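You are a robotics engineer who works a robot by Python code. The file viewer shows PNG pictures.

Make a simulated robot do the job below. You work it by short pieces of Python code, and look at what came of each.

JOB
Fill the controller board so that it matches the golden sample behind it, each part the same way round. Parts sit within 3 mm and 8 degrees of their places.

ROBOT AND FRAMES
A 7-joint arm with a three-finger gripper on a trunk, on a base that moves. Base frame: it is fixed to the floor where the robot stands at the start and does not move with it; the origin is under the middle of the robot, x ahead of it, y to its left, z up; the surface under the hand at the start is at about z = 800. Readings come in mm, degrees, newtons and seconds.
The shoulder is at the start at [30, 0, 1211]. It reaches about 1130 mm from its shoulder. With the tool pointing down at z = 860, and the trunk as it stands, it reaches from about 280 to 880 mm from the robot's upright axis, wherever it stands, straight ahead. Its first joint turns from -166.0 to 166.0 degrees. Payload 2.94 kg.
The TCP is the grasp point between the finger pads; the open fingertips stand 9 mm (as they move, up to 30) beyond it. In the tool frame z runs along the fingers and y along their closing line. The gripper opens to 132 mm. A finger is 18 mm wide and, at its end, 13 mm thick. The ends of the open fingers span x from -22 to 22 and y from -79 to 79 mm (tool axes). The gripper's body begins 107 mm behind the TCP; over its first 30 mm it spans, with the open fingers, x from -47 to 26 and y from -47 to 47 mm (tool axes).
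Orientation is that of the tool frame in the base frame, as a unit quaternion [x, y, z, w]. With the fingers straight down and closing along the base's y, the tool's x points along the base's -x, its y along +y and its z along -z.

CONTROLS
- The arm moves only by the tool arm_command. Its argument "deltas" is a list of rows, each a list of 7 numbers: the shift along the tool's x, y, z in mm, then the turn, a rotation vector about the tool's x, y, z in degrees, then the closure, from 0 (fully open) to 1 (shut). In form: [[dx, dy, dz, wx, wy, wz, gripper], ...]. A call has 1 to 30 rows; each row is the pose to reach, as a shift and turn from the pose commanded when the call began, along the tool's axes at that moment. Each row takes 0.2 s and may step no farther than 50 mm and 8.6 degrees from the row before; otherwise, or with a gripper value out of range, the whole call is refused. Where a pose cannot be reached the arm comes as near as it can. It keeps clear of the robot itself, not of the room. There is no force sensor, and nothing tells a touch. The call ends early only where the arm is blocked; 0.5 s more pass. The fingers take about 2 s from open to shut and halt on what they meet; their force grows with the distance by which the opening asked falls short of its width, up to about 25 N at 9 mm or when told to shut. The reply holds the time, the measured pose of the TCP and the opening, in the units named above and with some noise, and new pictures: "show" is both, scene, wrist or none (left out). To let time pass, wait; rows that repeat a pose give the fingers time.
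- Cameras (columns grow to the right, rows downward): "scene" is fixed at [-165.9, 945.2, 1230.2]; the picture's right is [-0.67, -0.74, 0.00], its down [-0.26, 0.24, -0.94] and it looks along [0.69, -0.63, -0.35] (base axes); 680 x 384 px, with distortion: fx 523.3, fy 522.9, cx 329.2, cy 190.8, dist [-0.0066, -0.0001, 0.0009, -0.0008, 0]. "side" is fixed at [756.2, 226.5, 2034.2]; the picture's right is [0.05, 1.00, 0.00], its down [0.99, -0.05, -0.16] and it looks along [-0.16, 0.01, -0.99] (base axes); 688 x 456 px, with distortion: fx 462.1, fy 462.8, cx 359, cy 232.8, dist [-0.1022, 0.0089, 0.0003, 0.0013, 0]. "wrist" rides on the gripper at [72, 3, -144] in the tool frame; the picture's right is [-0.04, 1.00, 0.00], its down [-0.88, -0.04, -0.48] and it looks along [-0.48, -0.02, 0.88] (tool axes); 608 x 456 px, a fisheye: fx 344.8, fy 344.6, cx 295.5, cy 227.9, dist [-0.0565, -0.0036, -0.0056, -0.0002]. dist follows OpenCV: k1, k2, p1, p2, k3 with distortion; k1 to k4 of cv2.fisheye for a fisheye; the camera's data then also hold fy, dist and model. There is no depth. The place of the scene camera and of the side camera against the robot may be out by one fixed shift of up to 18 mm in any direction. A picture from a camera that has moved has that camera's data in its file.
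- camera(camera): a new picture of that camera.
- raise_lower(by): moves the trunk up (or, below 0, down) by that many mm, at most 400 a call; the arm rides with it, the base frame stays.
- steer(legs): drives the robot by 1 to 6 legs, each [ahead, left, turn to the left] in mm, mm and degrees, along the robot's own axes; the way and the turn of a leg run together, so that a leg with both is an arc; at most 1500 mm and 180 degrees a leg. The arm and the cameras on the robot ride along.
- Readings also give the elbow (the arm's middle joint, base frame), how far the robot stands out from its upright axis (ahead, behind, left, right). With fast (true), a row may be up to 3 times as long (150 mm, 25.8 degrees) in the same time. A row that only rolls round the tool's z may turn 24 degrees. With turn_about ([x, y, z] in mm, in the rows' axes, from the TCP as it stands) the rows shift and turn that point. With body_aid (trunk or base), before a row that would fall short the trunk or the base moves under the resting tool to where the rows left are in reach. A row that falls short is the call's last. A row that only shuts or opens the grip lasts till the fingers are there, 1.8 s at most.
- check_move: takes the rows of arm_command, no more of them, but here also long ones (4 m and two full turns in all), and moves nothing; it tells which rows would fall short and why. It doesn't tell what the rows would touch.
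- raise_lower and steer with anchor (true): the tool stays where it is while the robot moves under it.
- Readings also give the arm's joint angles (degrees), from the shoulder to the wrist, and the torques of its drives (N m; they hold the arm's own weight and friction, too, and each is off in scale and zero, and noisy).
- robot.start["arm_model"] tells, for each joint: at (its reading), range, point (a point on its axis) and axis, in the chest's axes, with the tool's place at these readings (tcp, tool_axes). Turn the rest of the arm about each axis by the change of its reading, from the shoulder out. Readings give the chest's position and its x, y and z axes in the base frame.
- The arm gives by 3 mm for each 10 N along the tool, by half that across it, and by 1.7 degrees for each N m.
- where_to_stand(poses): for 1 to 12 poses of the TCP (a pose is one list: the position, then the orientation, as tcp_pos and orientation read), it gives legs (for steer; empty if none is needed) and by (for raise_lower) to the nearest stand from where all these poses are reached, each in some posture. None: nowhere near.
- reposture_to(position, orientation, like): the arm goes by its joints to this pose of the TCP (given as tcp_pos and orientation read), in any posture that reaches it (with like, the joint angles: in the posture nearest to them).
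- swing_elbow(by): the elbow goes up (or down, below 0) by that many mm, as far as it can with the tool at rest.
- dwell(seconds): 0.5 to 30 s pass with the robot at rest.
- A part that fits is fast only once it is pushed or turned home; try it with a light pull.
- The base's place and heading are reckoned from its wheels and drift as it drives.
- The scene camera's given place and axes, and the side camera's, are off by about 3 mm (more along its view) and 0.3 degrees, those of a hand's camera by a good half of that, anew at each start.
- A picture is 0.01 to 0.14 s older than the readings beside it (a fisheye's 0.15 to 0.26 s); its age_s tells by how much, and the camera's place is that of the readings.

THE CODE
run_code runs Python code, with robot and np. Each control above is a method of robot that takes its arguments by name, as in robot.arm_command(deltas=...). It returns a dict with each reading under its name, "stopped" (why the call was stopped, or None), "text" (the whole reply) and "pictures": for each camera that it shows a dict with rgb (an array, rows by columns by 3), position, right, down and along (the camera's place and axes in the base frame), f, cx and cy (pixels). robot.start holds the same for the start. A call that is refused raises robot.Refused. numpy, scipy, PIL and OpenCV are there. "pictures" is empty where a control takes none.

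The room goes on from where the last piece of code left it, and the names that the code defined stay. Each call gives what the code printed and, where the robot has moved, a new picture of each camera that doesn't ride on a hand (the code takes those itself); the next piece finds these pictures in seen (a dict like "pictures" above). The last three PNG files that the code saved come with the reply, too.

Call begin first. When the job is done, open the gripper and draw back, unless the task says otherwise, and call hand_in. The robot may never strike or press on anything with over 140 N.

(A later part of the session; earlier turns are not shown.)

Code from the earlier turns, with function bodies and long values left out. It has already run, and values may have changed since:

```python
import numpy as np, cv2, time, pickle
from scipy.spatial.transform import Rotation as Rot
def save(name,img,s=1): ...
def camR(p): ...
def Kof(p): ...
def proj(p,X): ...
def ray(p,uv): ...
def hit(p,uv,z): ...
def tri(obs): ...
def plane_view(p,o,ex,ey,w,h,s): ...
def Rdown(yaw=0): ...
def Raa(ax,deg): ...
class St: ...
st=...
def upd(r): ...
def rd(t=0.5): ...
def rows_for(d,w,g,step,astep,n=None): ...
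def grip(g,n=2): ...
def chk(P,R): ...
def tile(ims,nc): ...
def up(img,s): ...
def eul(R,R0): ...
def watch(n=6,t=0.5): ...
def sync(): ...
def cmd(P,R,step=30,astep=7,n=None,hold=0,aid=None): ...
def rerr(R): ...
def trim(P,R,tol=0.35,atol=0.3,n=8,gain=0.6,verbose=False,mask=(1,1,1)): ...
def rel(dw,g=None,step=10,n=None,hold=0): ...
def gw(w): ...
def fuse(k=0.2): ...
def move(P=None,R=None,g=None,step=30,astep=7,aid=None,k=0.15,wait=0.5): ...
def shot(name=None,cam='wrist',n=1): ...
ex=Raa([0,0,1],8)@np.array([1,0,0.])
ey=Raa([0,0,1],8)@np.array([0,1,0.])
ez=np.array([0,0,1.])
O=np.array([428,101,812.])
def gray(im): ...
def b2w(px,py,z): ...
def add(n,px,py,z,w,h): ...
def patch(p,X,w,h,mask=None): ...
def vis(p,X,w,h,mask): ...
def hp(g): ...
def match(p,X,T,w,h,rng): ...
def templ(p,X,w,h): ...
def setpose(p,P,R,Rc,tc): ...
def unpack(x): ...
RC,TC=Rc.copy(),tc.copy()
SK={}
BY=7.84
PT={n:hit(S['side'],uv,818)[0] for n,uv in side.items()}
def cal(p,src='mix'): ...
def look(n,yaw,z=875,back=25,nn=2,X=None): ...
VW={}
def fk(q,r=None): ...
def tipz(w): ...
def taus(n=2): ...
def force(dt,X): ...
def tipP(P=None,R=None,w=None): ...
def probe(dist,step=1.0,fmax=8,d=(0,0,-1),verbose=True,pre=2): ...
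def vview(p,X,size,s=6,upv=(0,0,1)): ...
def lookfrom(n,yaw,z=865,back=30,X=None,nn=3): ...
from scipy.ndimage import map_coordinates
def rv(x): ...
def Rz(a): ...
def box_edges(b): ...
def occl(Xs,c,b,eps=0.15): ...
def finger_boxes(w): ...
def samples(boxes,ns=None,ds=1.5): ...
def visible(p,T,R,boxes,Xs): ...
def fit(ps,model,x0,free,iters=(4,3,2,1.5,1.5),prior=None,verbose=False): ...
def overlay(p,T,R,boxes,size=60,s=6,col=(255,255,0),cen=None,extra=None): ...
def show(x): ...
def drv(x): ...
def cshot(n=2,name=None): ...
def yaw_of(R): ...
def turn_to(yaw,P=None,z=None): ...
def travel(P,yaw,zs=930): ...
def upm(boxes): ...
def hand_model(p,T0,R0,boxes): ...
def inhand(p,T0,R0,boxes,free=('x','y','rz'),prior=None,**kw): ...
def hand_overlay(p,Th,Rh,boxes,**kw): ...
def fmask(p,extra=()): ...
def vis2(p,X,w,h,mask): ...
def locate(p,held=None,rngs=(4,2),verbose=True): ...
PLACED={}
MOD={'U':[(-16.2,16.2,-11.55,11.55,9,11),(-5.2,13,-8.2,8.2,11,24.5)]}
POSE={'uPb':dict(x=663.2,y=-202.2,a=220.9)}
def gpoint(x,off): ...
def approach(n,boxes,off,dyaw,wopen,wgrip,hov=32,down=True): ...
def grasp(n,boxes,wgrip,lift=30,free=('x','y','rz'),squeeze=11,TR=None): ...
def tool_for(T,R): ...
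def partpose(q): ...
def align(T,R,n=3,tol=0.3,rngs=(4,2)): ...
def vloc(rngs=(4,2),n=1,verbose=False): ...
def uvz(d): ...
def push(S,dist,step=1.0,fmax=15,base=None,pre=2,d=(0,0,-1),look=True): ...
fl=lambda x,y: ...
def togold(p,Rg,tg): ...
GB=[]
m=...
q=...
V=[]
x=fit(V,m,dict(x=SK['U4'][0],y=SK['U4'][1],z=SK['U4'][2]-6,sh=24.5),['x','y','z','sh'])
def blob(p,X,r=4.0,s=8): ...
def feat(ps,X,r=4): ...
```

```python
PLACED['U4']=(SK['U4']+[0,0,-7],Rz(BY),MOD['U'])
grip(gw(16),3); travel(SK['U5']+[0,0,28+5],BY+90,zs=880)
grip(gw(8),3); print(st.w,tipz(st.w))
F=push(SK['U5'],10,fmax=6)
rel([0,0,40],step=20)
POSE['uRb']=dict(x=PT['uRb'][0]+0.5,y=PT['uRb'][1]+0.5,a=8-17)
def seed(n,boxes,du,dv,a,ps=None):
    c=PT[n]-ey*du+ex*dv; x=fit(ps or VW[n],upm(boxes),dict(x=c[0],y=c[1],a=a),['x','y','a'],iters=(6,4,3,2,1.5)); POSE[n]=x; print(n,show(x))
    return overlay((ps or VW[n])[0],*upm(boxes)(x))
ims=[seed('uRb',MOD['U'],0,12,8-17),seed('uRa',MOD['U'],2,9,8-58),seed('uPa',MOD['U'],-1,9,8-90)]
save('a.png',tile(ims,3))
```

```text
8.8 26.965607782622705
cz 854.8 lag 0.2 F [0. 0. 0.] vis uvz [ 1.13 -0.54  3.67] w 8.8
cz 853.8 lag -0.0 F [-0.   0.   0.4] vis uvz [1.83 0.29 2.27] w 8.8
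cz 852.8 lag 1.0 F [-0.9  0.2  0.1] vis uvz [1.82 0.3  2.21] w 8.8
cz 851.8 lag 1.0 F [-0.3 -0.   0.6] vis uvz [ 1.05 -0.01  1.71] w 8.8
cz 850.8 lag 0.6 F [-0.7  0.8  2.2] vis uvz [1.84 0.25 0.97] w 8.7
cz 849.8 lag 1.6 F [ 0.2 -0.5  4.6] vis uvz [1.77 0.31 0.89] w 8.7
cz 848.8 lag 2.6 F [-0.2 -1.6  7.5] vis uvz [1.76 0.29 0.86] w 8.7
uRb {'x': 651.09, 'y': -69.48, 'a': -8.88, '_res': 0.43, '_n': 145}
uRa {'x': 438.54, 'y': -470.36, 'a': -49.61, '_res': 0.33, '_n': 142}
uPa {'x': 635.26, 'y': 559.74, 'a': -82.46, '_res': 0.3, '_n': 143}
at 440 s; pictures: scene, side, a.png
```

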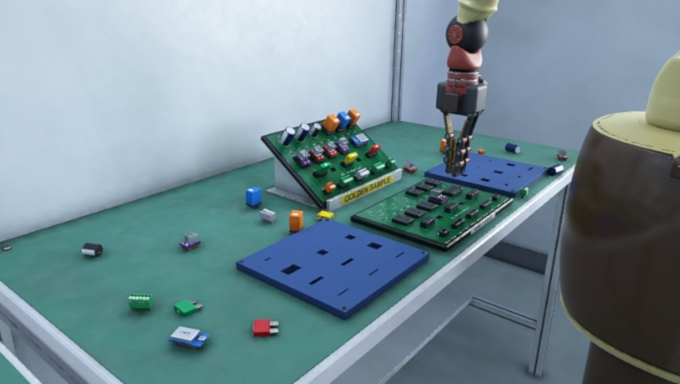

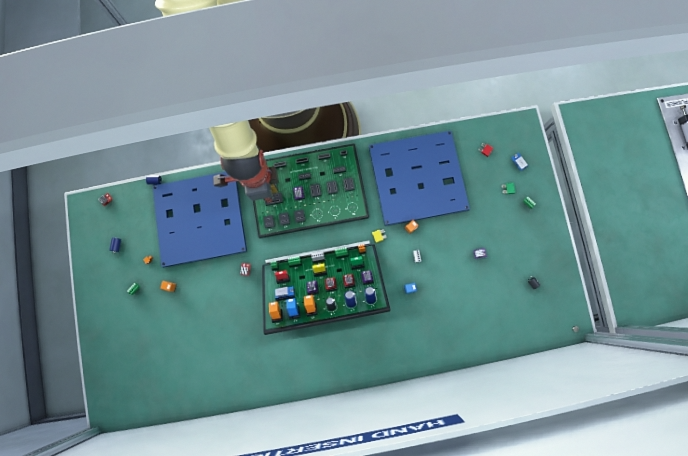

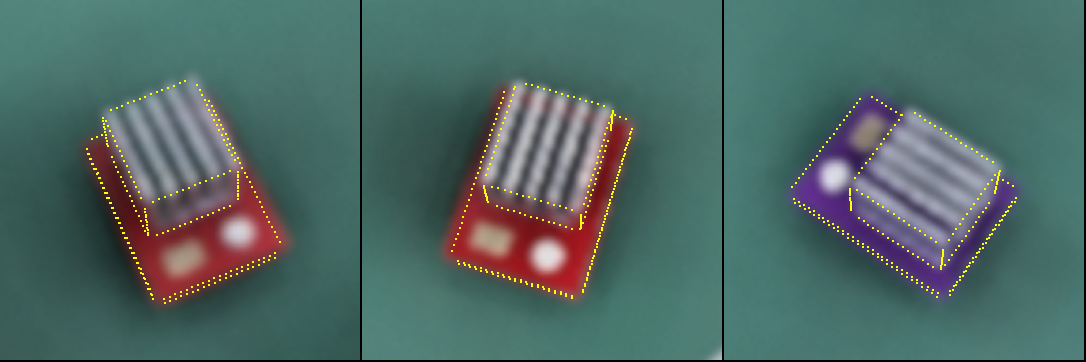

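```python
lib10 = r'''
def tipz(w): return 30.6-55.5+np.sqrt(55.5**2-((w-45)/2)**2)
def approach(n,boxes,off,dyaw,wopen,wgrip,hov=32,down=True,w0=40,zs=930):
    x=POSE[n]; g=gpoint(x,off); tz=tipz(wgrip)
    st.g=gw(max(wopen,w0)); travel(g+[0,0,tz+hov],x['a']+dyaw,zs=zs); rd(0.5)
    p=cshot(); x=fit([p],upm(boxes),x,['x','y','a']); print(show(x)); ims=[overlay(p,*upm(boxes)(x))]
    g=gpoint(x,off); st.g=gw(wopen); cmd(g+[0,0,tz+hov*0.7],Rdown(x['a']+dyaw),step=10,hold=4); rd(0.8)
    p=cshot(); x2=fit([p],upm(boxes),x,['x','y','a'],iters=(2,1.5,1.5)); print(show(x2),st.w)
    if np.hypot(x2['x']-x['x'],x2['y']-x['y'])>2 or x2['_res']>0.6: save('a.png',tile(ims+[overlay(p,*upm(boxes)(x2))],2)); raise RuntimeError('fit unsure')
    x=POSE[n]=x2
    if down:
        g=gpoint(x,off); cmd(g+[0,0,tz+hov*0.7],Rdown(x['a']+dyaw)); t0=None
        for h in (hov*0.7-4,hov*0.45,hov*0.3,5,2,0):
            cmd(g+[0,0,tz+h],st.Rc,step=4); t=taus(1)
            if t0 is None: t0=t
            F=force(t-t0,tipP())
            if F[2]>4: rel([0,0,10]); raise RuntimeError('touch at %.1f %s'%(h,F))
        print('down: F',F,'read-cmd',st.P-st.Pc)
        p=cshot(); ims.append(overlay(p,*upm(boxes)(x)))
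    return ims
def over(S,R=None,h=4,zs=930):
    R=Rz(BY) if R is None else R
    Pt,Rt=tool_for(S+[0,0,h+15],R); Pt=st.OR.T@(Pt-st.OT); Rt=st.OR.T@Rt
    travel(Pt,yaw_of(Rt),zs=zs); cmd(Pt,Rt)
    q=align(S+[0,0,h+15],R,n=2,tol=0.7); rel([0,0,-15],step=5)
    q=align(S+[0,0,h],R); st.qv=q; return q
def seat(S,depth,fmax=14,extra=8,step=1.5):
    """lower until the push reaches fmax; returns the depth reached"""
    out=[]; bs=[]
    for i in range(int((4+depth+extra)/step)+3):
        rel([0,0,-step]); t=taus(2)
        if i<2: bs.append(t); st.t0=np.mean(bs,0)
        F=force(t-st.t0,tipP()); q=vloc(); st.qv=q; e=uvz(partpose(q)[0]-S); out.append('%.1f/%.0fN'%(e[2],F[2]))
        if F[2]>fmax or np.linalg.norm(F)>fmax*1.5: break
        if F[2]>6 and e[2]>-depth*0.45: print('stuck high'); break
    print(' '.join(out)); print('end',e,'F',uvz(F)); st.F=F; return e[2]
def release(wopen,up=35):
    rel([0,0,max(0,st.F[2]-1)/2.6],step=2); grip(gw(wopen),3); rd(0.5); print('open',st.w); rel([0,0,8],step=3); rel([0,0,up-8],step=10); st.held=None; rd(0.5)
def verify(name,boxes,T0,R0=None,size=60):
    R0=Rz(BY) if R0 is None else R0
    q=vloc(n=3); m=lambda x:(T0+np.array([x['x'],x['y'],0]),R0@Rz(x['a']),boxes)
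    x=fit([q],m,dict(x=0,y=0,a=0),['x','y','a'],iters=(2,1.5,1.5)); print('verify',name,show(x)); PLACED[name]=(T0,R0,boxes)
    return overlay(q,T0,R0,boxes,size=size)
'''
open('lib10.py','w').write(lib10); exec(lib10)
ims=approach('uRb',MOD['U'],(3.9,0,13),0,25,16)
ims+=grasp('uRb',MOD['U'],16)[1:]
q=over(SK['U3']); ims.append(hand_overlay(q,*st.held))
save('a.png',tile(ims,4))
```

```text
{'x': 649.35, 'y': -68.94, 'a': -7.41, '_res': 0.44, '_n': 160}
{'x': 650.05, 'y': -70.07, 'a': -7.62, '_res': 0.41, '_n': 161} 24.9
down: F [ 0.33  0.85 -1.06] read-cmd [-0.11  0.09  0.23]
width 16.0
width 16.0
in hand {'x': -1.23, 'y': -0.13, 'z': 0, 'rx': 0, 'ry': 0, 'rz': 0.73, '_res': 0.26, '_n': 48}
Th [ 2.67 -0.08 41.67]
locate n=22 res 0.06 [-0.03  0.44 -0.56 -0.09 -0.03  0.05]
 part error [ 0.01 -0.37  0.56] [ 0.09  0.03 -0.05]
locate n=22 res 0.09 [-0.08  0.2  -0.06 -0.09 -0.05  0.05]
 part error [ 0.05 -0.13  0.06] [ 0.09  0.05 -0.05]
at 471 s; pictures: scene, side, a.png
```

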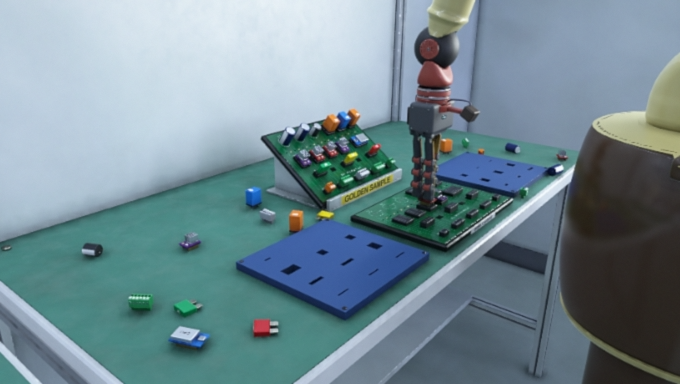

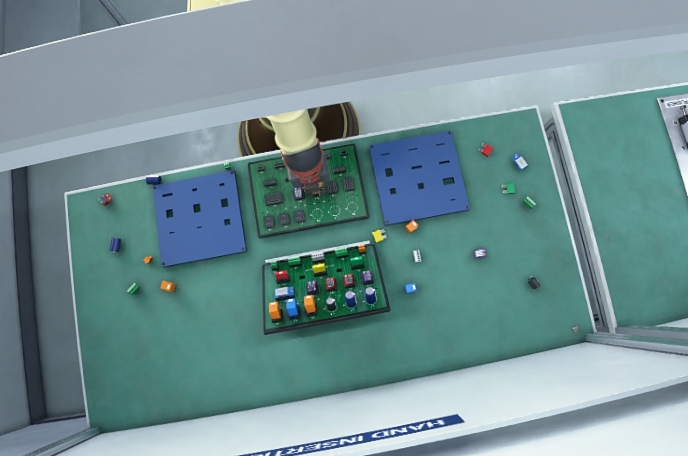

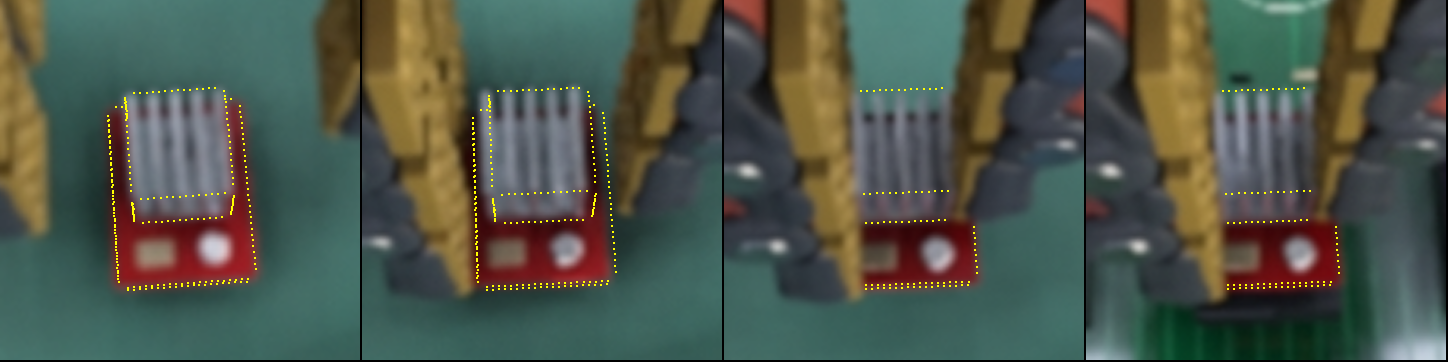

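```python
d=seat(SK['U3'],7)
assert d<-4.5
release(26); ims=[verify('U3',MOD['U'],SK['U3']+[0,0,-7])]
ims+=approach('uRa',MOD['U'],(3.9,0,13),0,25,16)[1:]
ims+=grasp('uRa',MOD['U'],16)[1:]
q=over(SK['U2']); ims.append(hand_overlay(q,*st.held))
save('a.png',tile(ims,4))
```

```text
2.5/0N 1.0/0N 0.4/4N -2.9/1N -4.6/-1N -4.8/4N -4.7/7N -4.7/12N -4.7/14N -4.7/18N
end [ 0.09 -0.44 -4.74] F [-2.36 -7.64 18.3 ]
open 25.9
verify U3 {'x': 0.06, 'y': -0.57, 'a': 2.23, '_res': 0.69, '_n': 140}
{'x': 440.03, 'y': -470.84, 'a': -50.92, '_res': 0.42, '_n': 158}
{'x': 438.97, 'y': -470.47, 'a': -50.9, '_res': 0.45, '_n': 134} 25.1
down: F [-0.03 -0.59  0.82] read-cmd [ 0.87  0.4  -1.47]
width 16.0
width 16.0
in hand {'x': -0.29, 'y': -0.02, 'z': 0, 'rx': 0, 'ry': 0, 'rz': 0.11, '_res': 0.39, '_n': 52}
Th [ 3.61 -0.02 41.67]
locate n=23 res 0.07 [ 0.82  0.44 -0.46  0.07 -0.04 -0.01]
 part error [-0.85 -0.5   0.47] [-0.07  0.04  0.01]
locate n=23 res 0.09 [ 1.05  0.   -0.36  0.2  -0.1  -0.03]
 part error [-0.28  0.35 -0.1 ] [-0.13  0.06  0.02]
locate n=22 res 0.06 [ 0.51  0.13 -0.61  0.17 -0.04 -0.03]
 part error [0.31 0.24 0.15] [-0.09 -0.    0.02]
locate n=23 res 0.08 [ 0.47 -0.02 -0.35  0.28 -0.11 -0.06]
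 part error [-0.01  0.07 -0.26] [-0.11  0.07  0.02]
at 530 s; pictures: scene, side, a.png
```

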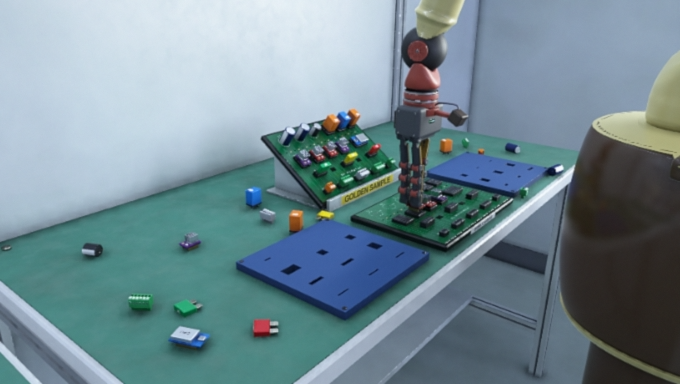

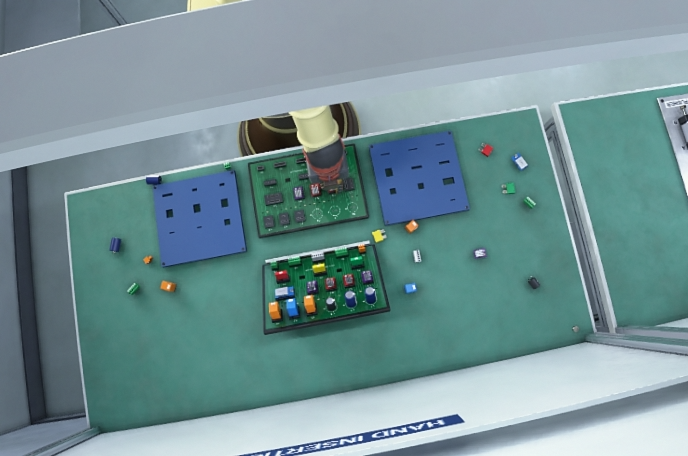

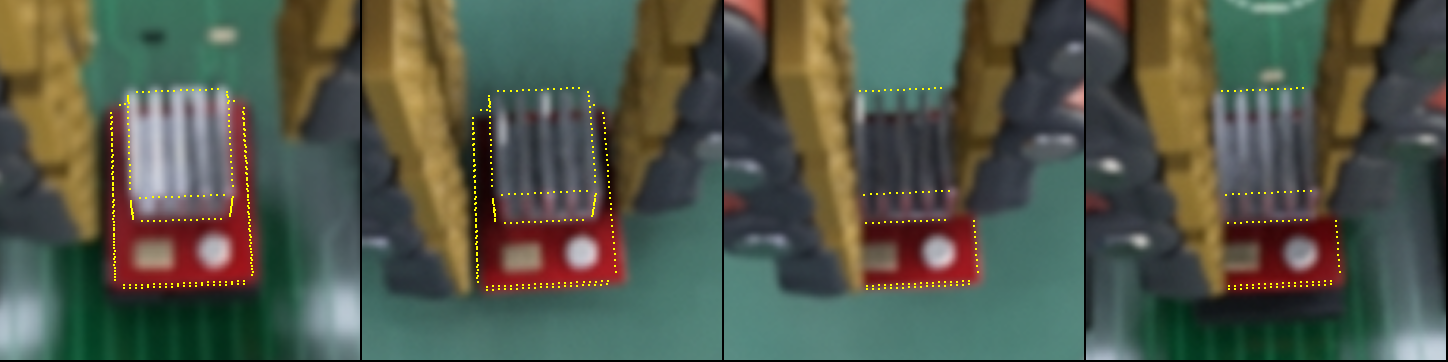

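```python
d=seat(SK['U2'],7)
assert d<-4
release(26); ims=[verify('U2',MOD['U'],SK['U2']+[0,0,-7])]
def views(X,lst=((8,-70),(8,45),(98,-70)),z=880):
    grip(0,2); V=[]
    for yaw,back in lst:
        R=Rdown(yaw); travel([*(X[:2]-R[:2,0]*back),z],yaw,zs=z); V.append(vloc(n=3))
    return V
V=views(SK['U3'],((8,-60),(8,50)))
for n in ('U2','U3','U4'):
    X,e=feat(V,SK[n]+Rz(BY)@np.array((-11,5,5))); print(n,uvz(X-SK[n]),e)
ims.append(vview(V[0],SK['U3'],(140,60),6)[0])
save('a.png',tile(ims[1:],1))
```

```text
2.4/0N 1.1/0N 0.4/-0N -1.7/-1N -3.2/-1N -4.8/0N -6.1/-1N -5.9/5N -5.9/7N -5.9/13N -5.9/14N
end [-0.   -0.02 -5.92] F [-1.69 -2.4  14.05]
open 26.1
verify U2 {'x': -0.05, 'y': 0.17, 'a': -2.39, '_res': 0.35, '_n': 125}
U2 [ -5.09 -11.28   4.86] [0.11, 0.13]
U3 [ -4.92 -11.15   4.42] [0.0, 0.0]
U4 [ -4.99 -11.4    4.84] [0.17, 0.21]
at 558 s; pictures: scene, side, a.png
```

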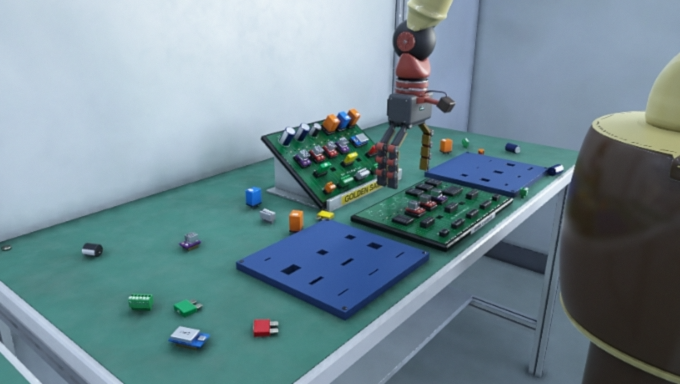

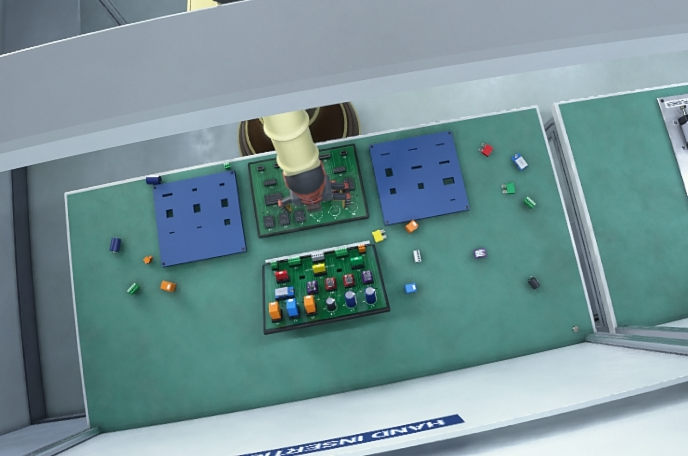

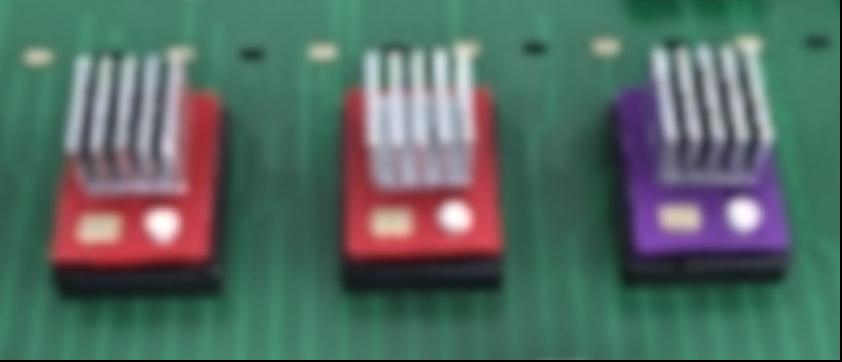

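```python
ZT=800.0
MOD['U']=[(-16.2,16.2,-11.7,11.7,8.5,10.5),(-5.2,13,-8.2,8.2,10.5,24.2)]
travel([480,350,930],0)
ims=approach('uPa',MOD['U'],(3.9,0,13),0,25,16)[1:]
ims+=grasp('uPa',MOD['U'],16)[1:]
travel([480,350,930],0)
q=over(SK['U1']); ims.append(hand_overlay(q,*st.held))
save('a.png',tile(ims,4))
```

```text
{'x': 636.22, 'y': 560.53, 'a': -82.16, '_res': 0.4, '_n': 164}
{'x': 636.73, 'y': 561.44, 'a': -82.1, '_res': 0.36, '_n': 142} 24.8
down: F [ 0.36  0.58 -0.56] read-cmd [ 0.53  0.32 -0.97]
width 16.0
width 16.0
in hand {'x': 0.91, 'y': 0.11, 'z': 0, 'rx': 0, 'ry': 0, 'rz': -0.64, '_res': 0.14, '_n': 25}
Th [ 4.81  0.07 41.67]
locate n=23 res 0.08 [ 1.4  -0.26 -0.51 -0.05  0.18  0.16]
 part error [-1.27  0.31  0.49] [ 0.05 -0.18 -0.16]
locate n=23 res 0.10 [ 1.01  0.26 -1.   -0.17 -0.21  0.31]
 part error [ 0.1  -0.43  0.53] [ 0.12  0.4  -0.14]
locate n=22 res 0.10 [ 0.14  0.11 -0.83 -0.13 -0.28  0.32]
 part error [ 0.93 -0.31  0.36] [ 0.08  0.46 -0.15]
locate n=23 res 0.07 [ 0.7  -0.06 -0.67  0.06 -0.3  -0.03]
 part error [-0.57  0.01 -0.15] [-0.19  0.02  0.34]
locate n=22 res 0.09 [ 0.22 -0.22 -1.31 -0.18  0.09  0.14]
 part error [0.76 0.35 0.6 ] [ 0.24 -0.39 -0.17]
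at 598 s; pictures: scene, side, a.png
```

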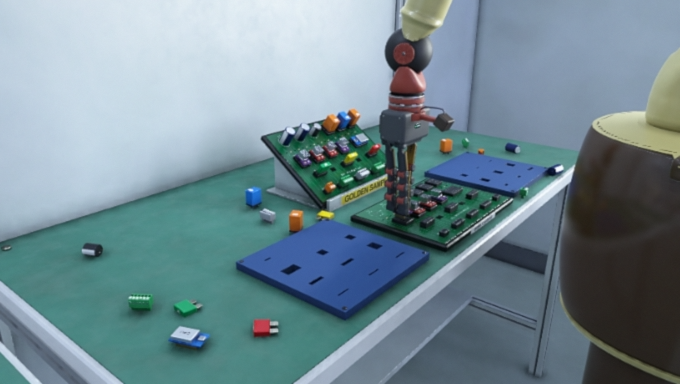

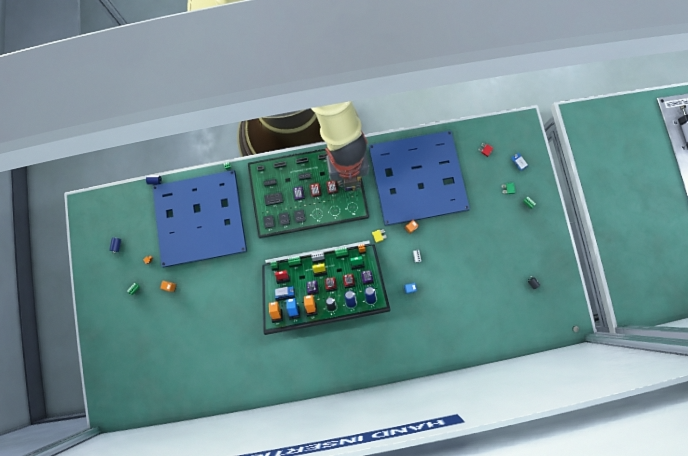

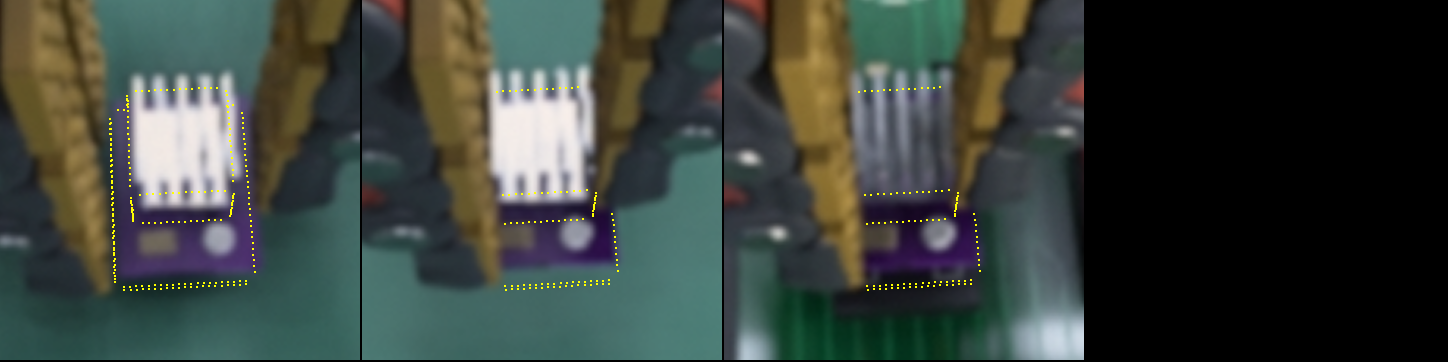

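```python
lib11 = r'''
def escore(p,T,R,bx):
    im=cv2.GaussianBlur(p['rgb'].astype(np.float32),(0,0),0.6)
    Xs,Ds,_=samples(bx); v=visible(p,T,R,bx,Xs); W=Xs[v]@R.T+T; uv=proj(p,W); t=proj(p,W+Ds[v]@R.T*0.5)-uv; t/=np.linalg.norm(t,axis=1)[:,None]; n=np.c_[-t[:,1],t[:,0]]
    g=lambda q:np.stack([map_coordinates(im[...,c],[q[:,1],q[:,0]],order=1,mode='nearest') for c in range(3)],-1)
    return np.mean(np.sqrt(np.linalg.norm(g(uv+n*.6)-g(uv-n*.6),axis=1)))
def mfit(p,m,x0,free,grid,prior=None,iters=(2,1.5,1.5)):
    best=[]
    for a in grid[0][1]:
        for b in grid[1][1]:
            y=dict(x0); y[grid[0][0]]+=a; y[grid[1][0]]+=b; best.append((escore(p,*m(y))-0.01*(a*a+b*b),y))
    y=max(best,key=lambda t:t[0])[1]
    return fit([p],m,y,list(free),prior=prior,iters=iters)
def inhand(p,T0,R0,boxes,free=('x','y','rz'),prior=None,iters=None,xr=4,yr=0.6):
    m=hand_model(p,T0,R0,boxes); x=mfit(p,m,dict(x=0,y=0,z=0,rx=0,ry=0,rz=0),free,(('x',np.arange(-xr,xr+.1,.4)),('y',np.arange(-yr,yr+.1,.6))),prior)
    T,R,_=m(x); print('in hand',show(x)); return p['R'].T@(T-p['P']),p['R'].T@R
def grasp(n,boxes,wgrip,lift=30,free=('x','y','rz'),squeeze=11,TR=None):
    if TR is None: T,R,_=upm(boxes)(POSE[n])
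    else: T,R=TR
    Th=st.Rc.T@(T-st.Pc); Rh=st.Rc.T@R
    grip(gw(wgrip+1),2); grip(gw(wgrip-squeeze),3); rd(0.5); print('width',st.w)
    rel([0,0,4],step=2); rel([0,0,lift-4],step=10); rd(0.6); print('width',st.w)
    p=cshot(n=3); Th,Rh=inhand(p,Th,Rh,boxes,free=free,yr=1.2)
    st.held=(Th,Rh,boxes); st.name=n; print('Th',Th); st.ph=p
    return [hand_overlay(p,Th,Rh,boxes)]
def align(T,R,n=5,tol=0.35,rngs=(4,2)):
    out=[]
    for i in range(n):
        rd(0.5); p=cshot(); p=setpose(p,st.OR@p['P']+st.OT,st.OR@p['R'],RC,TC)
        q=locate(p,st.held,rngs,verbose=False); Tp,Rp=partpose(q); e=T-Tp; a=np.degrees(Rot.from_matrix(R@Rp.T).as_rotvec())
        out.append('%.2f'%np.linalg.norm(e[:2]))
        if (np.linalg.norm(e[:2])<tol and abs(e[2])<1.0 and np.abs(a).max()<0.6) or i==n-1: break
        a=a*(np.abs(a)>0.45); dR=rv(a*0.8); k=1.0 if np.linalg.norm(e)>1.5 else 0.7
        Pn=Tp+e*k+dR@(q['P']-Tp)
        cmd(st.Pc+st.OR.T@(Pn-q['P']),st.OR.T@dR@st.OR@st.Rc,step=3)
    print('align',' '.join(out),'err',uvz(e),a)
    return q
def approach(n,boxes,off,dyaw,wopen,wgrip,hov=32,down=True,w0=40,zs=930):
    x=POSE[n]; g=gpoint(x,off); tz=tipz(wgrip); M=upm(boxes); gr=np.arange(-3,3.1,0.75)
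    st.g=gw(max(wopen,w0)); travel(g+[0,0,tz+hov],x['a']+dyaw,zs=zs); rd(0.5)
    p=cshot(); x=mfit(p,M,x,['x','y','a'],(('x',gr),('y',gr)),iters=(3,2,1.5,1.5)); print(show(x)); ims=[overlay(p,*M(x))]
    g=gpoint(x,off); st.g=gw(wopen); cmd(g+[0,0,tz+hov*0.7],Rdown(x['a']+dyaw),step=10,hold=4); rd(0.8)
    p=cshot(); x2=mfit(p,M,x,['x','y','a'],(('x',gr),('y',gr)))
    if np.hypot(x2['x']-x['x'],x2['y']-x['y'])>3 or x2['_res']>0.7: save('a.png',tile(ims+[overlay(p,*M(x2))],2)); raise RuntimeError('fit unsure %s'%show(x2))
    x=POSE[n]=x2
    if down:
        g=gpoint(x,off); cmd(g+[0,0,tz+hov*0.7],Rdown(x['a']+dyaw)); t0=None
        for h in (hov*0.7-4,hov*0.45,hov*0.3,5,2,0):
            cmd(g+[0,0,tz+h],st.Rc,step=4); t=taus(1)
            if t0 is None: t0=t
            F=force(t-t0,tipP())
            if F[2]>4: rel([0,0,10]); raise RuntimeError('touch at %.1f %s'%(h,F))
        for it in range(2):
            p=cshot(); x2=mfit(p,M,x,['x','y'],(('x',gr),('y',gr))); e=gpoint(x2,off)+[0,0,tz]-st.Pc; x=POSE[n]=x2
            if np.linalg.norm(e)<0.9 or it==1: break
            rel(e*0.9); rd(0.5)
        print('down: F',F,'read-cmd',st.P-st.Pc,'off',e)
        ims.append(overlay(p,*M(x)))
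    return ims
'''
open('lib11.py','w').write(lib11); exec(lib11)
p=cshot(n=3); Th,Rh=inhand(p,*st.held); st.held=(Th,Rh,MOD['U']); print(Th)
q=align(SK['U1']+[0,0,4],Rz(BY))
save('a.png',hand_overlay(q,*st.held))
```

```text
in hand {'x': -2.94, 'y': 0.02, 'z': 0, 'rx': 0, 'ry': 0, 'rz': -1.79, '_res': 0.28, '_n': 48}
[ 1.87 -0.05 41.67]
align 2.25 1.28 0.50 0.53 0.64 err [-0.4  -0.51  0.36] [ 0.13 -0.24 -0.32]
at 603 s; pictures: scene, side, a.png
```

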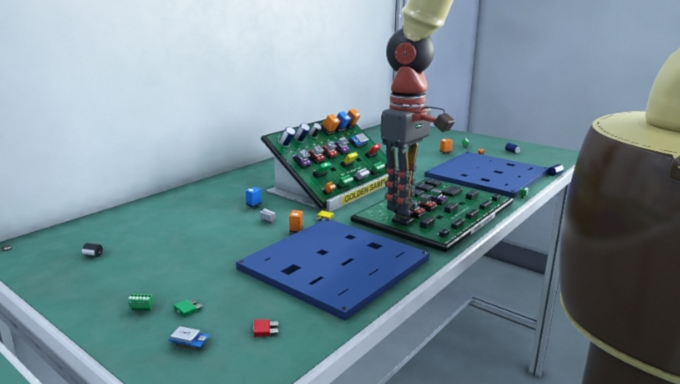

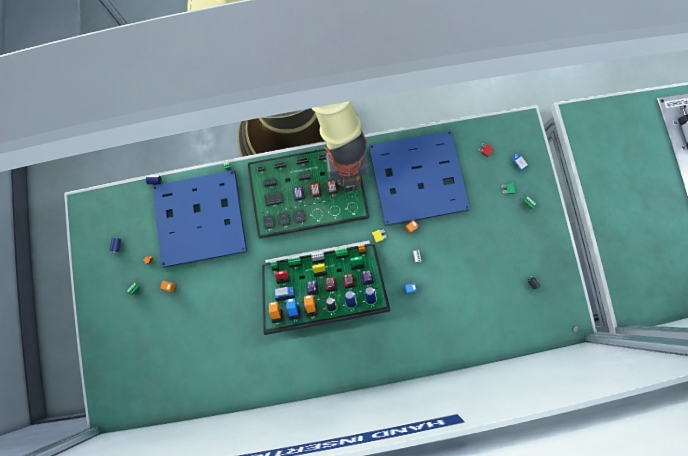

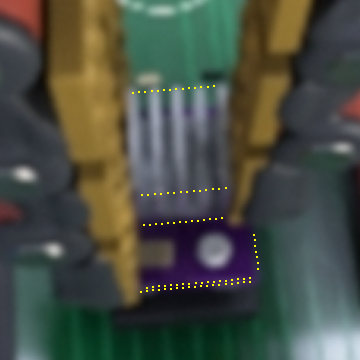

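```python
def snapR(R): return Rot.from_matrix(np.round(R)).as_matrix()
Th,Rh=inhand(cshot(n=3),st.held[0],snapR(st.held[1]),MOD['U'],free=('x','y'),xr=1); st.held=(Th,Rh,MOD['U'])
q=align(SK['U1']+[0,0,4],Rz(BY))
d=seat(SK['U1'],7)
assert d<-4
release(26); ims=[verify('U1',MOD['U'],SK['U1']+[0,0,-6.5])]
grip(0,2)
for n,yaws in (('cBa',(-90,0,90)),('cBb',(-100,-10,80))):
    VW[n]=[]
    for i,yaw in enumerate(yaws):
        R=Rdown(yaw); back=40 if i==1 else -60
        if n=='cBa' and i==1: back=10
        travel([*(PT[n][:2]+ex[:2]*8-R[:2,0]*back),860],yaw,zs=880 if i else 930); VW[n].append(cshot(n=3))
ims=[vview(p,PT[n]+ex*10-[0,0,6],(70,70),6)[0] for n in('cBa','cBb') for p in VW[n]]
save('a.png',tile(ims,3))
```

```text
in hand {'x': 0.36, 'y': -0.37, 'z': 0, 'rx': 0, 'ry': 0, 'rz': 0, '_res': 0.49, '_n': 43}
align 0.75 0.22 err [0.06 0.21 0.11] [ 0.2  -0.31  0.59]
2.9/0N 1.0/0N -0.3/-0N -1.7/1N -3.5/-0N -4.6/0N -6.7/-2N -6.7/3N -6.8/7N -6.7/13N -6.8/15N
end [ 0.37 -0.55 -6.78] F [ 5.98 -5.88 14.67]
open 25.8
verify U1 {'x': 0.04, 'y': 0.28, 'a': -1.91, '_res': 0.26, '_n': 125}
at 668 s; pictures: scene, side, a.png
```

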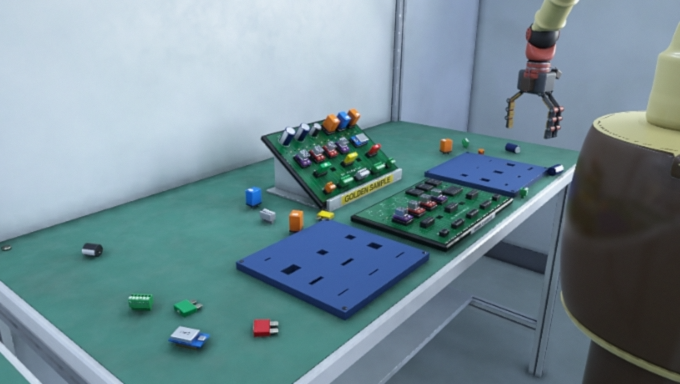

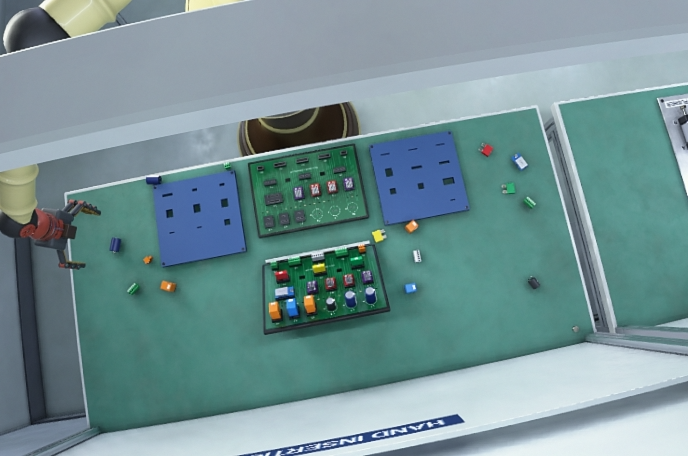

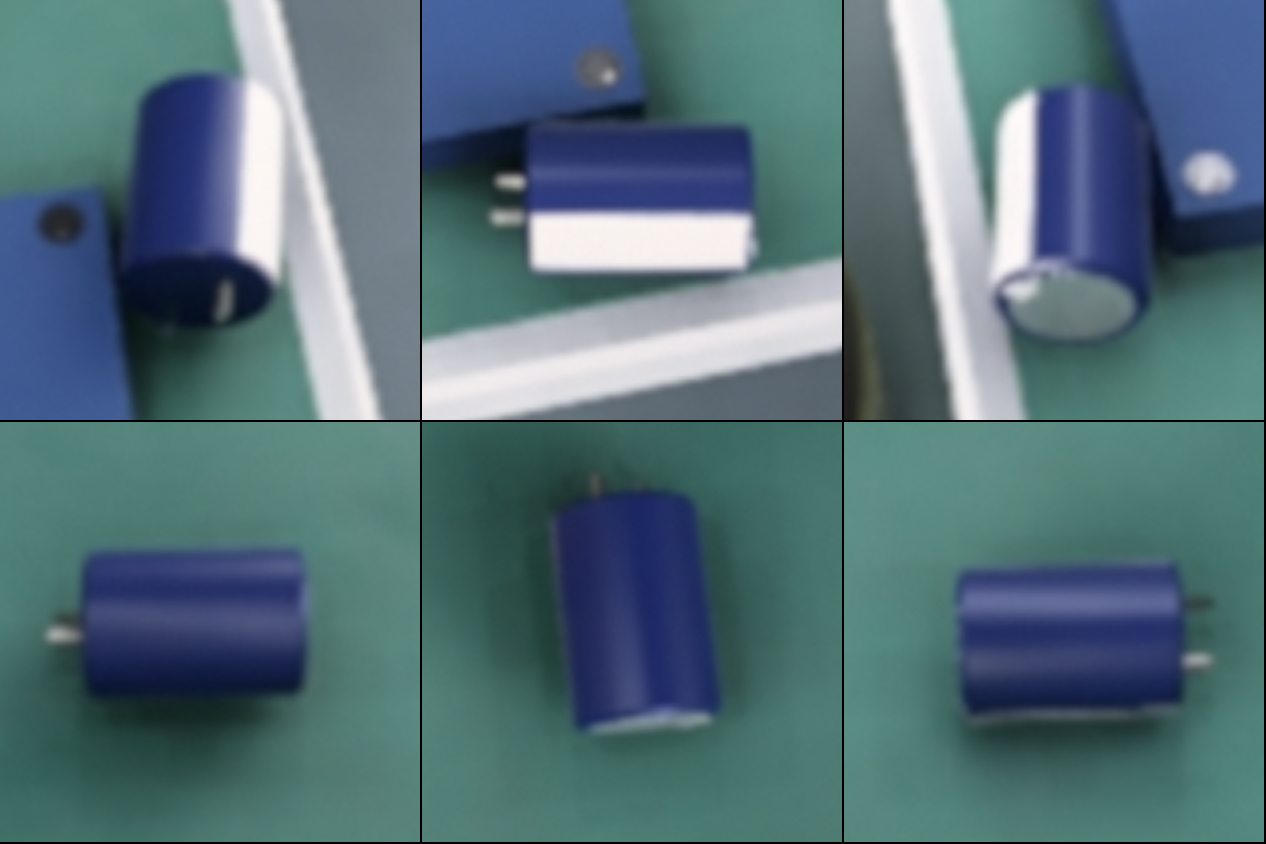

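```python
lib12 = r'''
def kind(b): return b[6] if len(b)>6 else 'b'
def occl(Xs,c,b,eps=0.15):
    lo=np.array(b[0:6:2],float)+eps; hi=np.array(b[1:6:2],float)-eps
    if (hi<=lo).any() or kind(b)=='l': return np.zeros(len(Xs),bool)
    d=c-Xs; d=np.where(np.abs(d)<1e-9,1e-9,d); t0=(lo-Xs)/d; t1=(hi-Xs)/d
    tn=np.minimum(t0,t1); tf=np.maximum(t0,t1)
    if kind(b)=='c':
        cc=(lo+hi)[:2]/2; r=(hi-lo)[0]/2; o=Xs[:,:2]-cc; A=(d[:,:2]**2).sum(1); B=(o*d[:,:2]).sum(1); C=(o*o).sum(1)-r*r; D=B*B-A*C; s=np.sqrt(np.maximum(D,0))
        a=np.maximum((-B-s)/A,tn[:,2]); z=np.minimum((-B+s)/A,tf[:,2]); return (D>0)&(z>np.maximum(a,0))&(a<1)
    return (tf.min(1)>np.maximum(tn.max(1),0))&(tn.max(1)<1)
def samples(boxes,ns=None,ds=1.5):
    Xs=[];Ds=[];N=[];Nr=[];k=0
    def seg(a,c,nr=(0,0,0)):
        nonlocal k
        L=np.linalg.norm(c-a); n=ns[k] if ns else (int((L-2)/ds) if L>3 else 0); k+=1; N.append(n)
        if n:
            t=((np.arange(n)+.5)/n)[:,None]; Xs.append(a+(c-a)*(1/L+t*(1-2/L))); Ds.append(np.tile((c-a)/L,(n,1))); Nr.append(np.tile(nr,(n,1)))
    for b in boxes:
        if kind(b)=='o': continue
        if kind(b)=='l': seg(np.array(b[0:6:2],float),np.array(b[1:6:2],float))
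        elif kind(b)=='c':
            cx,cy,r=(b[0]+b[1])/2,(b[2]+b[3])/2,(b[1]-b[0])/2
            n=ns[k] if ns else int(6.28*r/ds); k+=1; N.append(n); t=np.arange(n)*2*np.pi/max(n,1)
            for z in ([b[4],b[5]] if b[5]-b[4]>0.3 else [b[5]]):
                Xs.append(np.c_[cx+r*np.cos(t),cy+r*np.sin(t),t*0+z]); Ds.append(np.c_[-np.sin(t),np.cos(t),t*0]); Nr.append(np.zeros((n,3)))
            if b[5]-b[4]>3:
                for t in np.radians(np.arange(0,360,10)):
                    c,s=np.cos(t),np.sin(t); seg(np.array([cx+r*c,cy+r*s,b[4]]),np.array([cx+r*c,cy+r*s,b[5]]),(c,s,0))
        else:
            for a,c in box_edges(b): seg(a,c)
    st.Nr=np.concatenate(Nr).astype(float)
    return np.concatenate(Xs),np.concatenate(Ds),N
def visible(p,T,R,boxes,Xs):
    c=R.T@(p['position']-T); v=np.ones(len(Xs),bool)
    for b in boxes: v&=~occl(Xs,c,b)
    if len(st.Nr)==len(Xs):
        d=(c-Xs)[:,:2]; d/=np.linalg.norm(d,axis=1)[:,None]; v&=np.abs((st.Nr[:,:2]*d).sum(1))<0.088
    if 'w' in p:
        W=(Xs@R.T+T-p['P'])@p['R']; ct=p['R'].T@(p['position']-p['P'])
        for b in finger_boxes(p['w']): v&=~occl(W,ct,b)
    return v
def overlay(p,T,R,boxes,size=60,s=6,col=(255,255,0),cen=None,extra=None,ds=1.3):
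    b=np.array([b[:6] for b in boxes]); C=T+R@np.array([(b[:,0].min()+b[:,1].max())/2,(b[:,2].min()+b[:,3].max())/2,(b[:,4].min()+b[:,5].max())/2]) if cen is None else cen
    d=C-p['position']; D=np.linalg.norm(d); d/=D; r=p['right']*(-1 if 'w' in p else 1); r=r-d*(r@d); r/=np.linalg.norm(r); dn=np.cross(d,r)
    im=plane_view(p,C,r,dn,size,size,s).copy()
    def px(W):
        v=W-p['position']; v=v*(D/(v@d))[:,None]+p['position']-C; return np.c_[v@r,v@dn]*s+size*s/2
    Xs=samples([b if kind(b)!='o' else b[:6] for b in boxes],ds=ds)[0]; v=visible(p,T,R,boxes,Xs)
    for u in px(Xs[v]@R.T+T):
        if 0<=u[0]<im.shape[1]-2 and 0<=u[1]<im.shape[0]-2: im[int(u[1]):int(u[1])+2,int(u[0]):int(u[0])+2]=col
    if extra is not None:
        for u in px(np.atleast_2d(extra)): cv2.circle(im,(int(round(u[0])),int(round(u[1]))),2,(255,0,0),-1)
    return im
def capgeo(r,L,sa=23,ll=6):
    c,s=(r+.1)*np.cos(np.radians(sa)),(r+.1)*np.sin(np.radians(sa))
    return [(-r,r,-r,r,ll,ll+L,'c'),(-1.1,1.1,3.9,6.1,0,ll,'c'),(-1.1,1.1,-6.1,-3.9,0,ll,'c'),(s,s,c,c,ll,ll+L,'l'),(-s,-s,c,c,ll,ll+L,'l')]
def lyingR(a,roll):
    """part z (to its top) points to azimuth a; roll turns part y away from world up, about part z"""
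    z=np.array([np.cos(np.radians(a)),np.sin(np.radians(a)),0]); y=np.array([0,0,1.]); return np.c_[np.cross(y,z),y,z]@Rz(roll)
def capm(x):
    R=lyingR(x['a'],x['roll']); return np.array([x['x'],x['y'],x['z']])-R[:,2]*(6+x['L']/2),R,capgeo(x['r'],x['L'],x['sa'])
'''
open('lib12.py','w').write(lib12); exec(lib12)
c=PT['cBa']+ex*8-ey*1
x0=dict(x=c[0],y=c[1],z=812,a=-91,roll=45,r=12,L=36,sa=23)
if (lyingR(-91,45)[:,1]@ex)>0: x0['roll']=-45
xa=fit(VW['cBa'],capm,x0,list(x0),iters=(6,4,3,2,1.5)); print(show(xa))
c=PT['cBb']+ex*12-ey*1
x0=dict(x=c[0],y=c[1],z=812,a=173,roll=140,r=12,L=36,sa=23)
if (lyingR(173,140)[:,1]@ey)>0: x0['roll']=-140
xb=fit(VW['cBb'],capm,x0,list(x0)[:-1],iters=(6,4,3,2,1.5)); print(show(xb))
save('a.png',tile([overlay(p,*capm(x),size=64) for n,x in(('cBa',xa),('cBb',xb)) for p in VW[n]],3))
def uv2w(u,v,z): return np.array([*(O[:2]-ey[:2]*u+ex[:2]*v),z])
def pockets(ps,lst,z0=813.5):
    def m(x): return uv2w(x['u'],x['v'],x['z']),Rz(x['a']),[(v-h/2,v+h/2,-u-w/2,-u+w/2,0,0) for u,v,w,h in lst]
    x=fit(ps,m,dict(u=0,v=0,z=z0,a=8),['u','v','z'],iters=(5,3,2,1.5)); print(show(x)); return m(x)
TRr=pockets(VW['trR'],[(229,62,15.5,15.5),(229,7,18.5,23),(308,7,18.5,23),(387,7,18.5,23),(229,-46,14,6.5),(308,-46,14,6.5),(387,-46,29,6.5)])
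TRl=pockets(VW['trL']+[cal(st.shots['tray_touch'])],[(-307,60,15.5,15.5),(-228,60,15.5,15.5),(-228,6,18.5,23),(-386,60,31,18.5),(-386,6,29,6.5),(-307,6,29,6.5)])
```

```text
{'x': 389.31, 'y': -329.84, 'z': 812.5, 'a': -93.51, 'roll': 49.52, 'r': 12.49, 'L': 35.31, 'sa': 25.34, '_res': 0.34, '_n': 339}
{'x': 568.8, 'y': -434.08, 'z': 812.42, 'a': 169.76, 'roll': -135.04, 'r': 11.89, 'L': 35.82, 'sa': 23, '_res': 0.26, '_n': 300}
{'u': 0.22, 'v': -0.73, 'z': 813.51, 'a': 8, '_res': 0.52, '_n': 511}
{'u': 0.17, 'v': 0.12, 'z': 813.06, 'a': 8, '_res': 0.43, '_n': 749}
at 668 s; pictures: a.png
```

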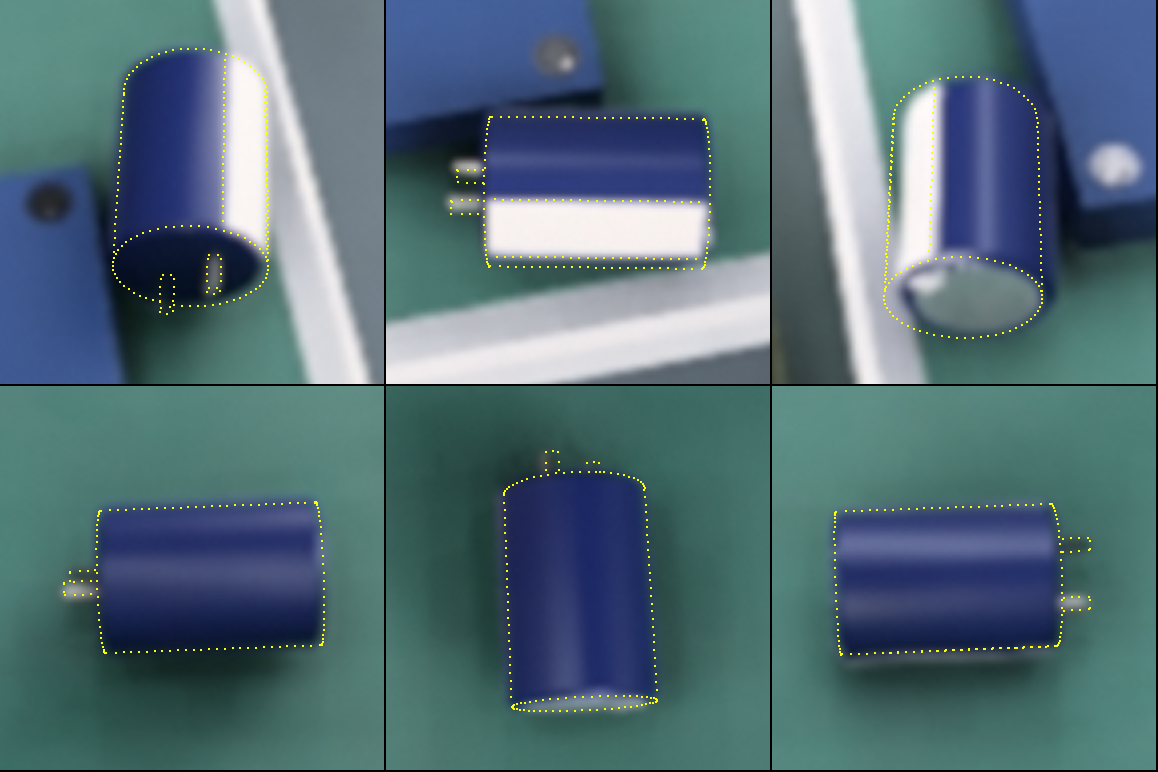

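```python
def tiltR(a,th):
    """tool over a lying part whose top points to azimuth a, wrist leaning th toward that top"""
    zp=np.array([np.cos(np.radians(a)),np.sin(np.radians(a)),0]); c,s=np.cos(np.radians(th)),np.sin(np.radians(th))
    z=-c*ez-s*zp; x=c*zp-s*ez; return np.c_[x,np.cross(z,x),z]
def standR(az,th):
    """same grip with the part upright; the fingers point toward azimuth az, th below level"""
    d=np.array([np.cos(np.radians(az)),np.sin(np.radians(az)),0]); c,s=np.cos(np.radians(th)),np.sin(np.radians(th))
    z=c*d-s*ez; x=c*ez+s*d; return np.c_[x,np.cross(z,x),z]
def chk(seq):
    rows=[]
    for P,R in seq:
        d=st.Rc.T@(np.asarray(P,float)-st.Pc); w=np.degrees(Rot.from_matrix(st.Rc.T@R).as_rotvec()); rows.append([*d.tolist(),*w.tolist(),st.g])
    return robot.check_move(deltas=rows)['text']
PKR=uv2w(229.2,61.3,813.4)
travel([540,-430,930],-10)
Rg_=tiltR(xb['a'],20)
for az in (98,60,8):
    Rs=standR(az,20); Pp=PKR+[0,0,24.5]-Rs[:,2]*26
    print(az,chk([([545,-430,840],Rg_),([545,-430,950],Rg_),(Pp+[0,0,80],Rs),(Pp,Rs)]))
```

```text
98 every row is in reach
60 every row is in reach
8 every row is in reach
at 673 s; pictures: scene, side
```

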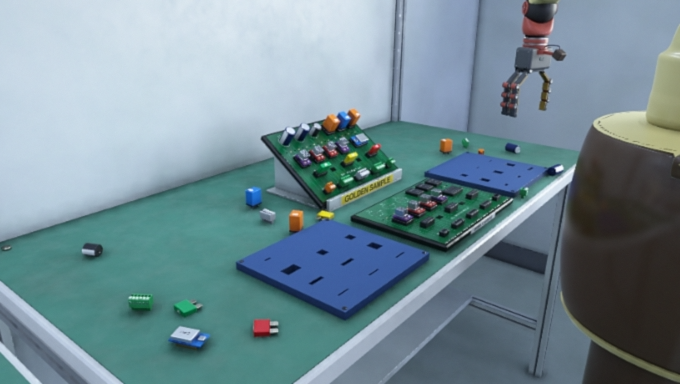

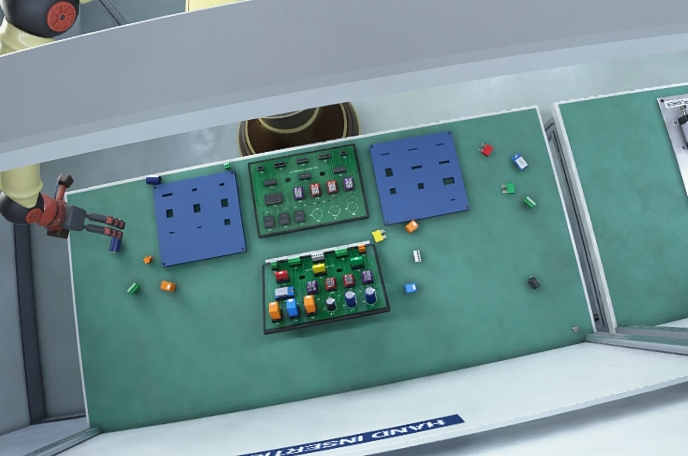

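```python
lib13 = r'''
def lying_tip(M,x,htip,th,clear):
    """tip centre for a lying part: htip along the part from its origin, lowest finger corner clear above the table"""
    T,R,_=M(x); c=T+R[:,2]*htip; c[2]=x.get('zt',ZT)+22*np.sin(np.radians(th))+clear; return c
def approach_lying(M,x,htip,th,wopen,free=('x','y','a'),hov=40,back=0.8,w0=60):
    gr=np.arange(-3,3.1,1.0); tz=tipz(wopen); ims=[]
    R=tiltR(x['a'],th); st.g=gw(max(w0,wopen))
    move(lying_tip(M,x,htip,th,hov+10)-R[:,2]*tz,R,step=20); rd(0.5)
    p=cshot(); x=mfit(p,M,x,free,(('x',gr),('y',gr)),iters=(3,2,1.5)); print(show(x)); ims.append(overlay(p,*M(x)))
    R=tiltR(x['a'],th); st.g=gw(wopen); cmd(lying_tip(M,x,htip,th,hov*0.65)-R[:,2]*tz,R,step=10,hold=4); rd(0.8)
    p=cshot(); x=mfit(p,M,x,free,(('x',gr),('y',gr))); print(show(x))
    R=tiltR(x['a'],th); t0=None; cmd(lying_tip(M,x,htip,th,hov*0.65)-R[:,2]*tz,R)
    for h in list(np.arange(hov*0.65-3,4,-4))+[4]:
        cmd(lying_tip(M,x,htip,th,h)-R[:,2]*tz,R,step=4); t=taus(1)
        if t0 is None: t0=t
        F=force(t-t0,tipP())
        if F[2]>4: rel([0,0,10]); raise RuntimeError('touch at %.1f %s'%(h,F))
    p=cshot(); x=mfit(p,M,x,('x','y'),(('x',gr),('y',gr))); e=lying_tip(M,x,htip,th,4)-R[:,2]*tz-st.Pc; print('off',e)
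    if np.linalg.norm(e)>0.7: rel(e*0.9)
    rel([0,0,-1]); t0=taus(2); Fs=[]
    for i in range(8):
        rel([0,0,-1]); F=force(taus(2)-t0,tipP()); Fs.append(round(F[2],1))
        if F[2]>2.2: break
    else: raise RuntimeError('no table found')
    zc=st.Pc[2]+F[2]/2.5; low=(tipP(st.Pc,st.Rc)[2]-22*np.sin(np.radians(th)))+F[2]/2.5
    print('F',Fs,'corner at touch %.1f'%low,'read-cmd',st.P-st.Pc)
    rel([0,0,F[2]/2.5+back]); rd(0.5)
    p=cshot(); x=mfit(p,M,x,('x','y'),(('x',gr),('y',gr))); ims.append(overlay(p,*M(x))); print(show(x))
    return x,ims
'''
open('lib13.py','w').write(lib13); exec(lib13)
xb.update(r=12.2,L=35.7,sa=24,z=812.2)
xb,ims=approach_lying(capm,xb,6+24.5,20,36)
save('a.png',tile(ims,2))
```

```text
{'x': 567.71, 'y': -433.74, 'z': 812.2, 'a': 170.72, 'roll': -135.04, 'r': 12.2, 'L': 35.7, 'sa': 24, '_res': 0.3, '_n': 115}
{'x': 567.63, 'y': -434.33, 'z': 812.2, 'a': 170.54, 'roll': -135.04, 'r': 12.2, 'L': 35.7, 'sa': 24, '_res': 0.45, '_n': 112}
off [ 3.19 -0.9   0.  ]
F [np.float64(0.3), np.float64(0.3), np.float64(0.5), np.float64(0.2), np.float64(3.0)] corner at touch 799.2 read-cmd [-0.09  0.84  1.29]
{'x': 570.3, 'y': -435.37, 'z': 812.2, 'a': 170.54, 'roll': -135.04, 'r': 12.2, 'L': 35.7, 'sa': 24, '_res': 0.54, '_n': 94}
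at 696 s; pictures: scene, side, a.png
```

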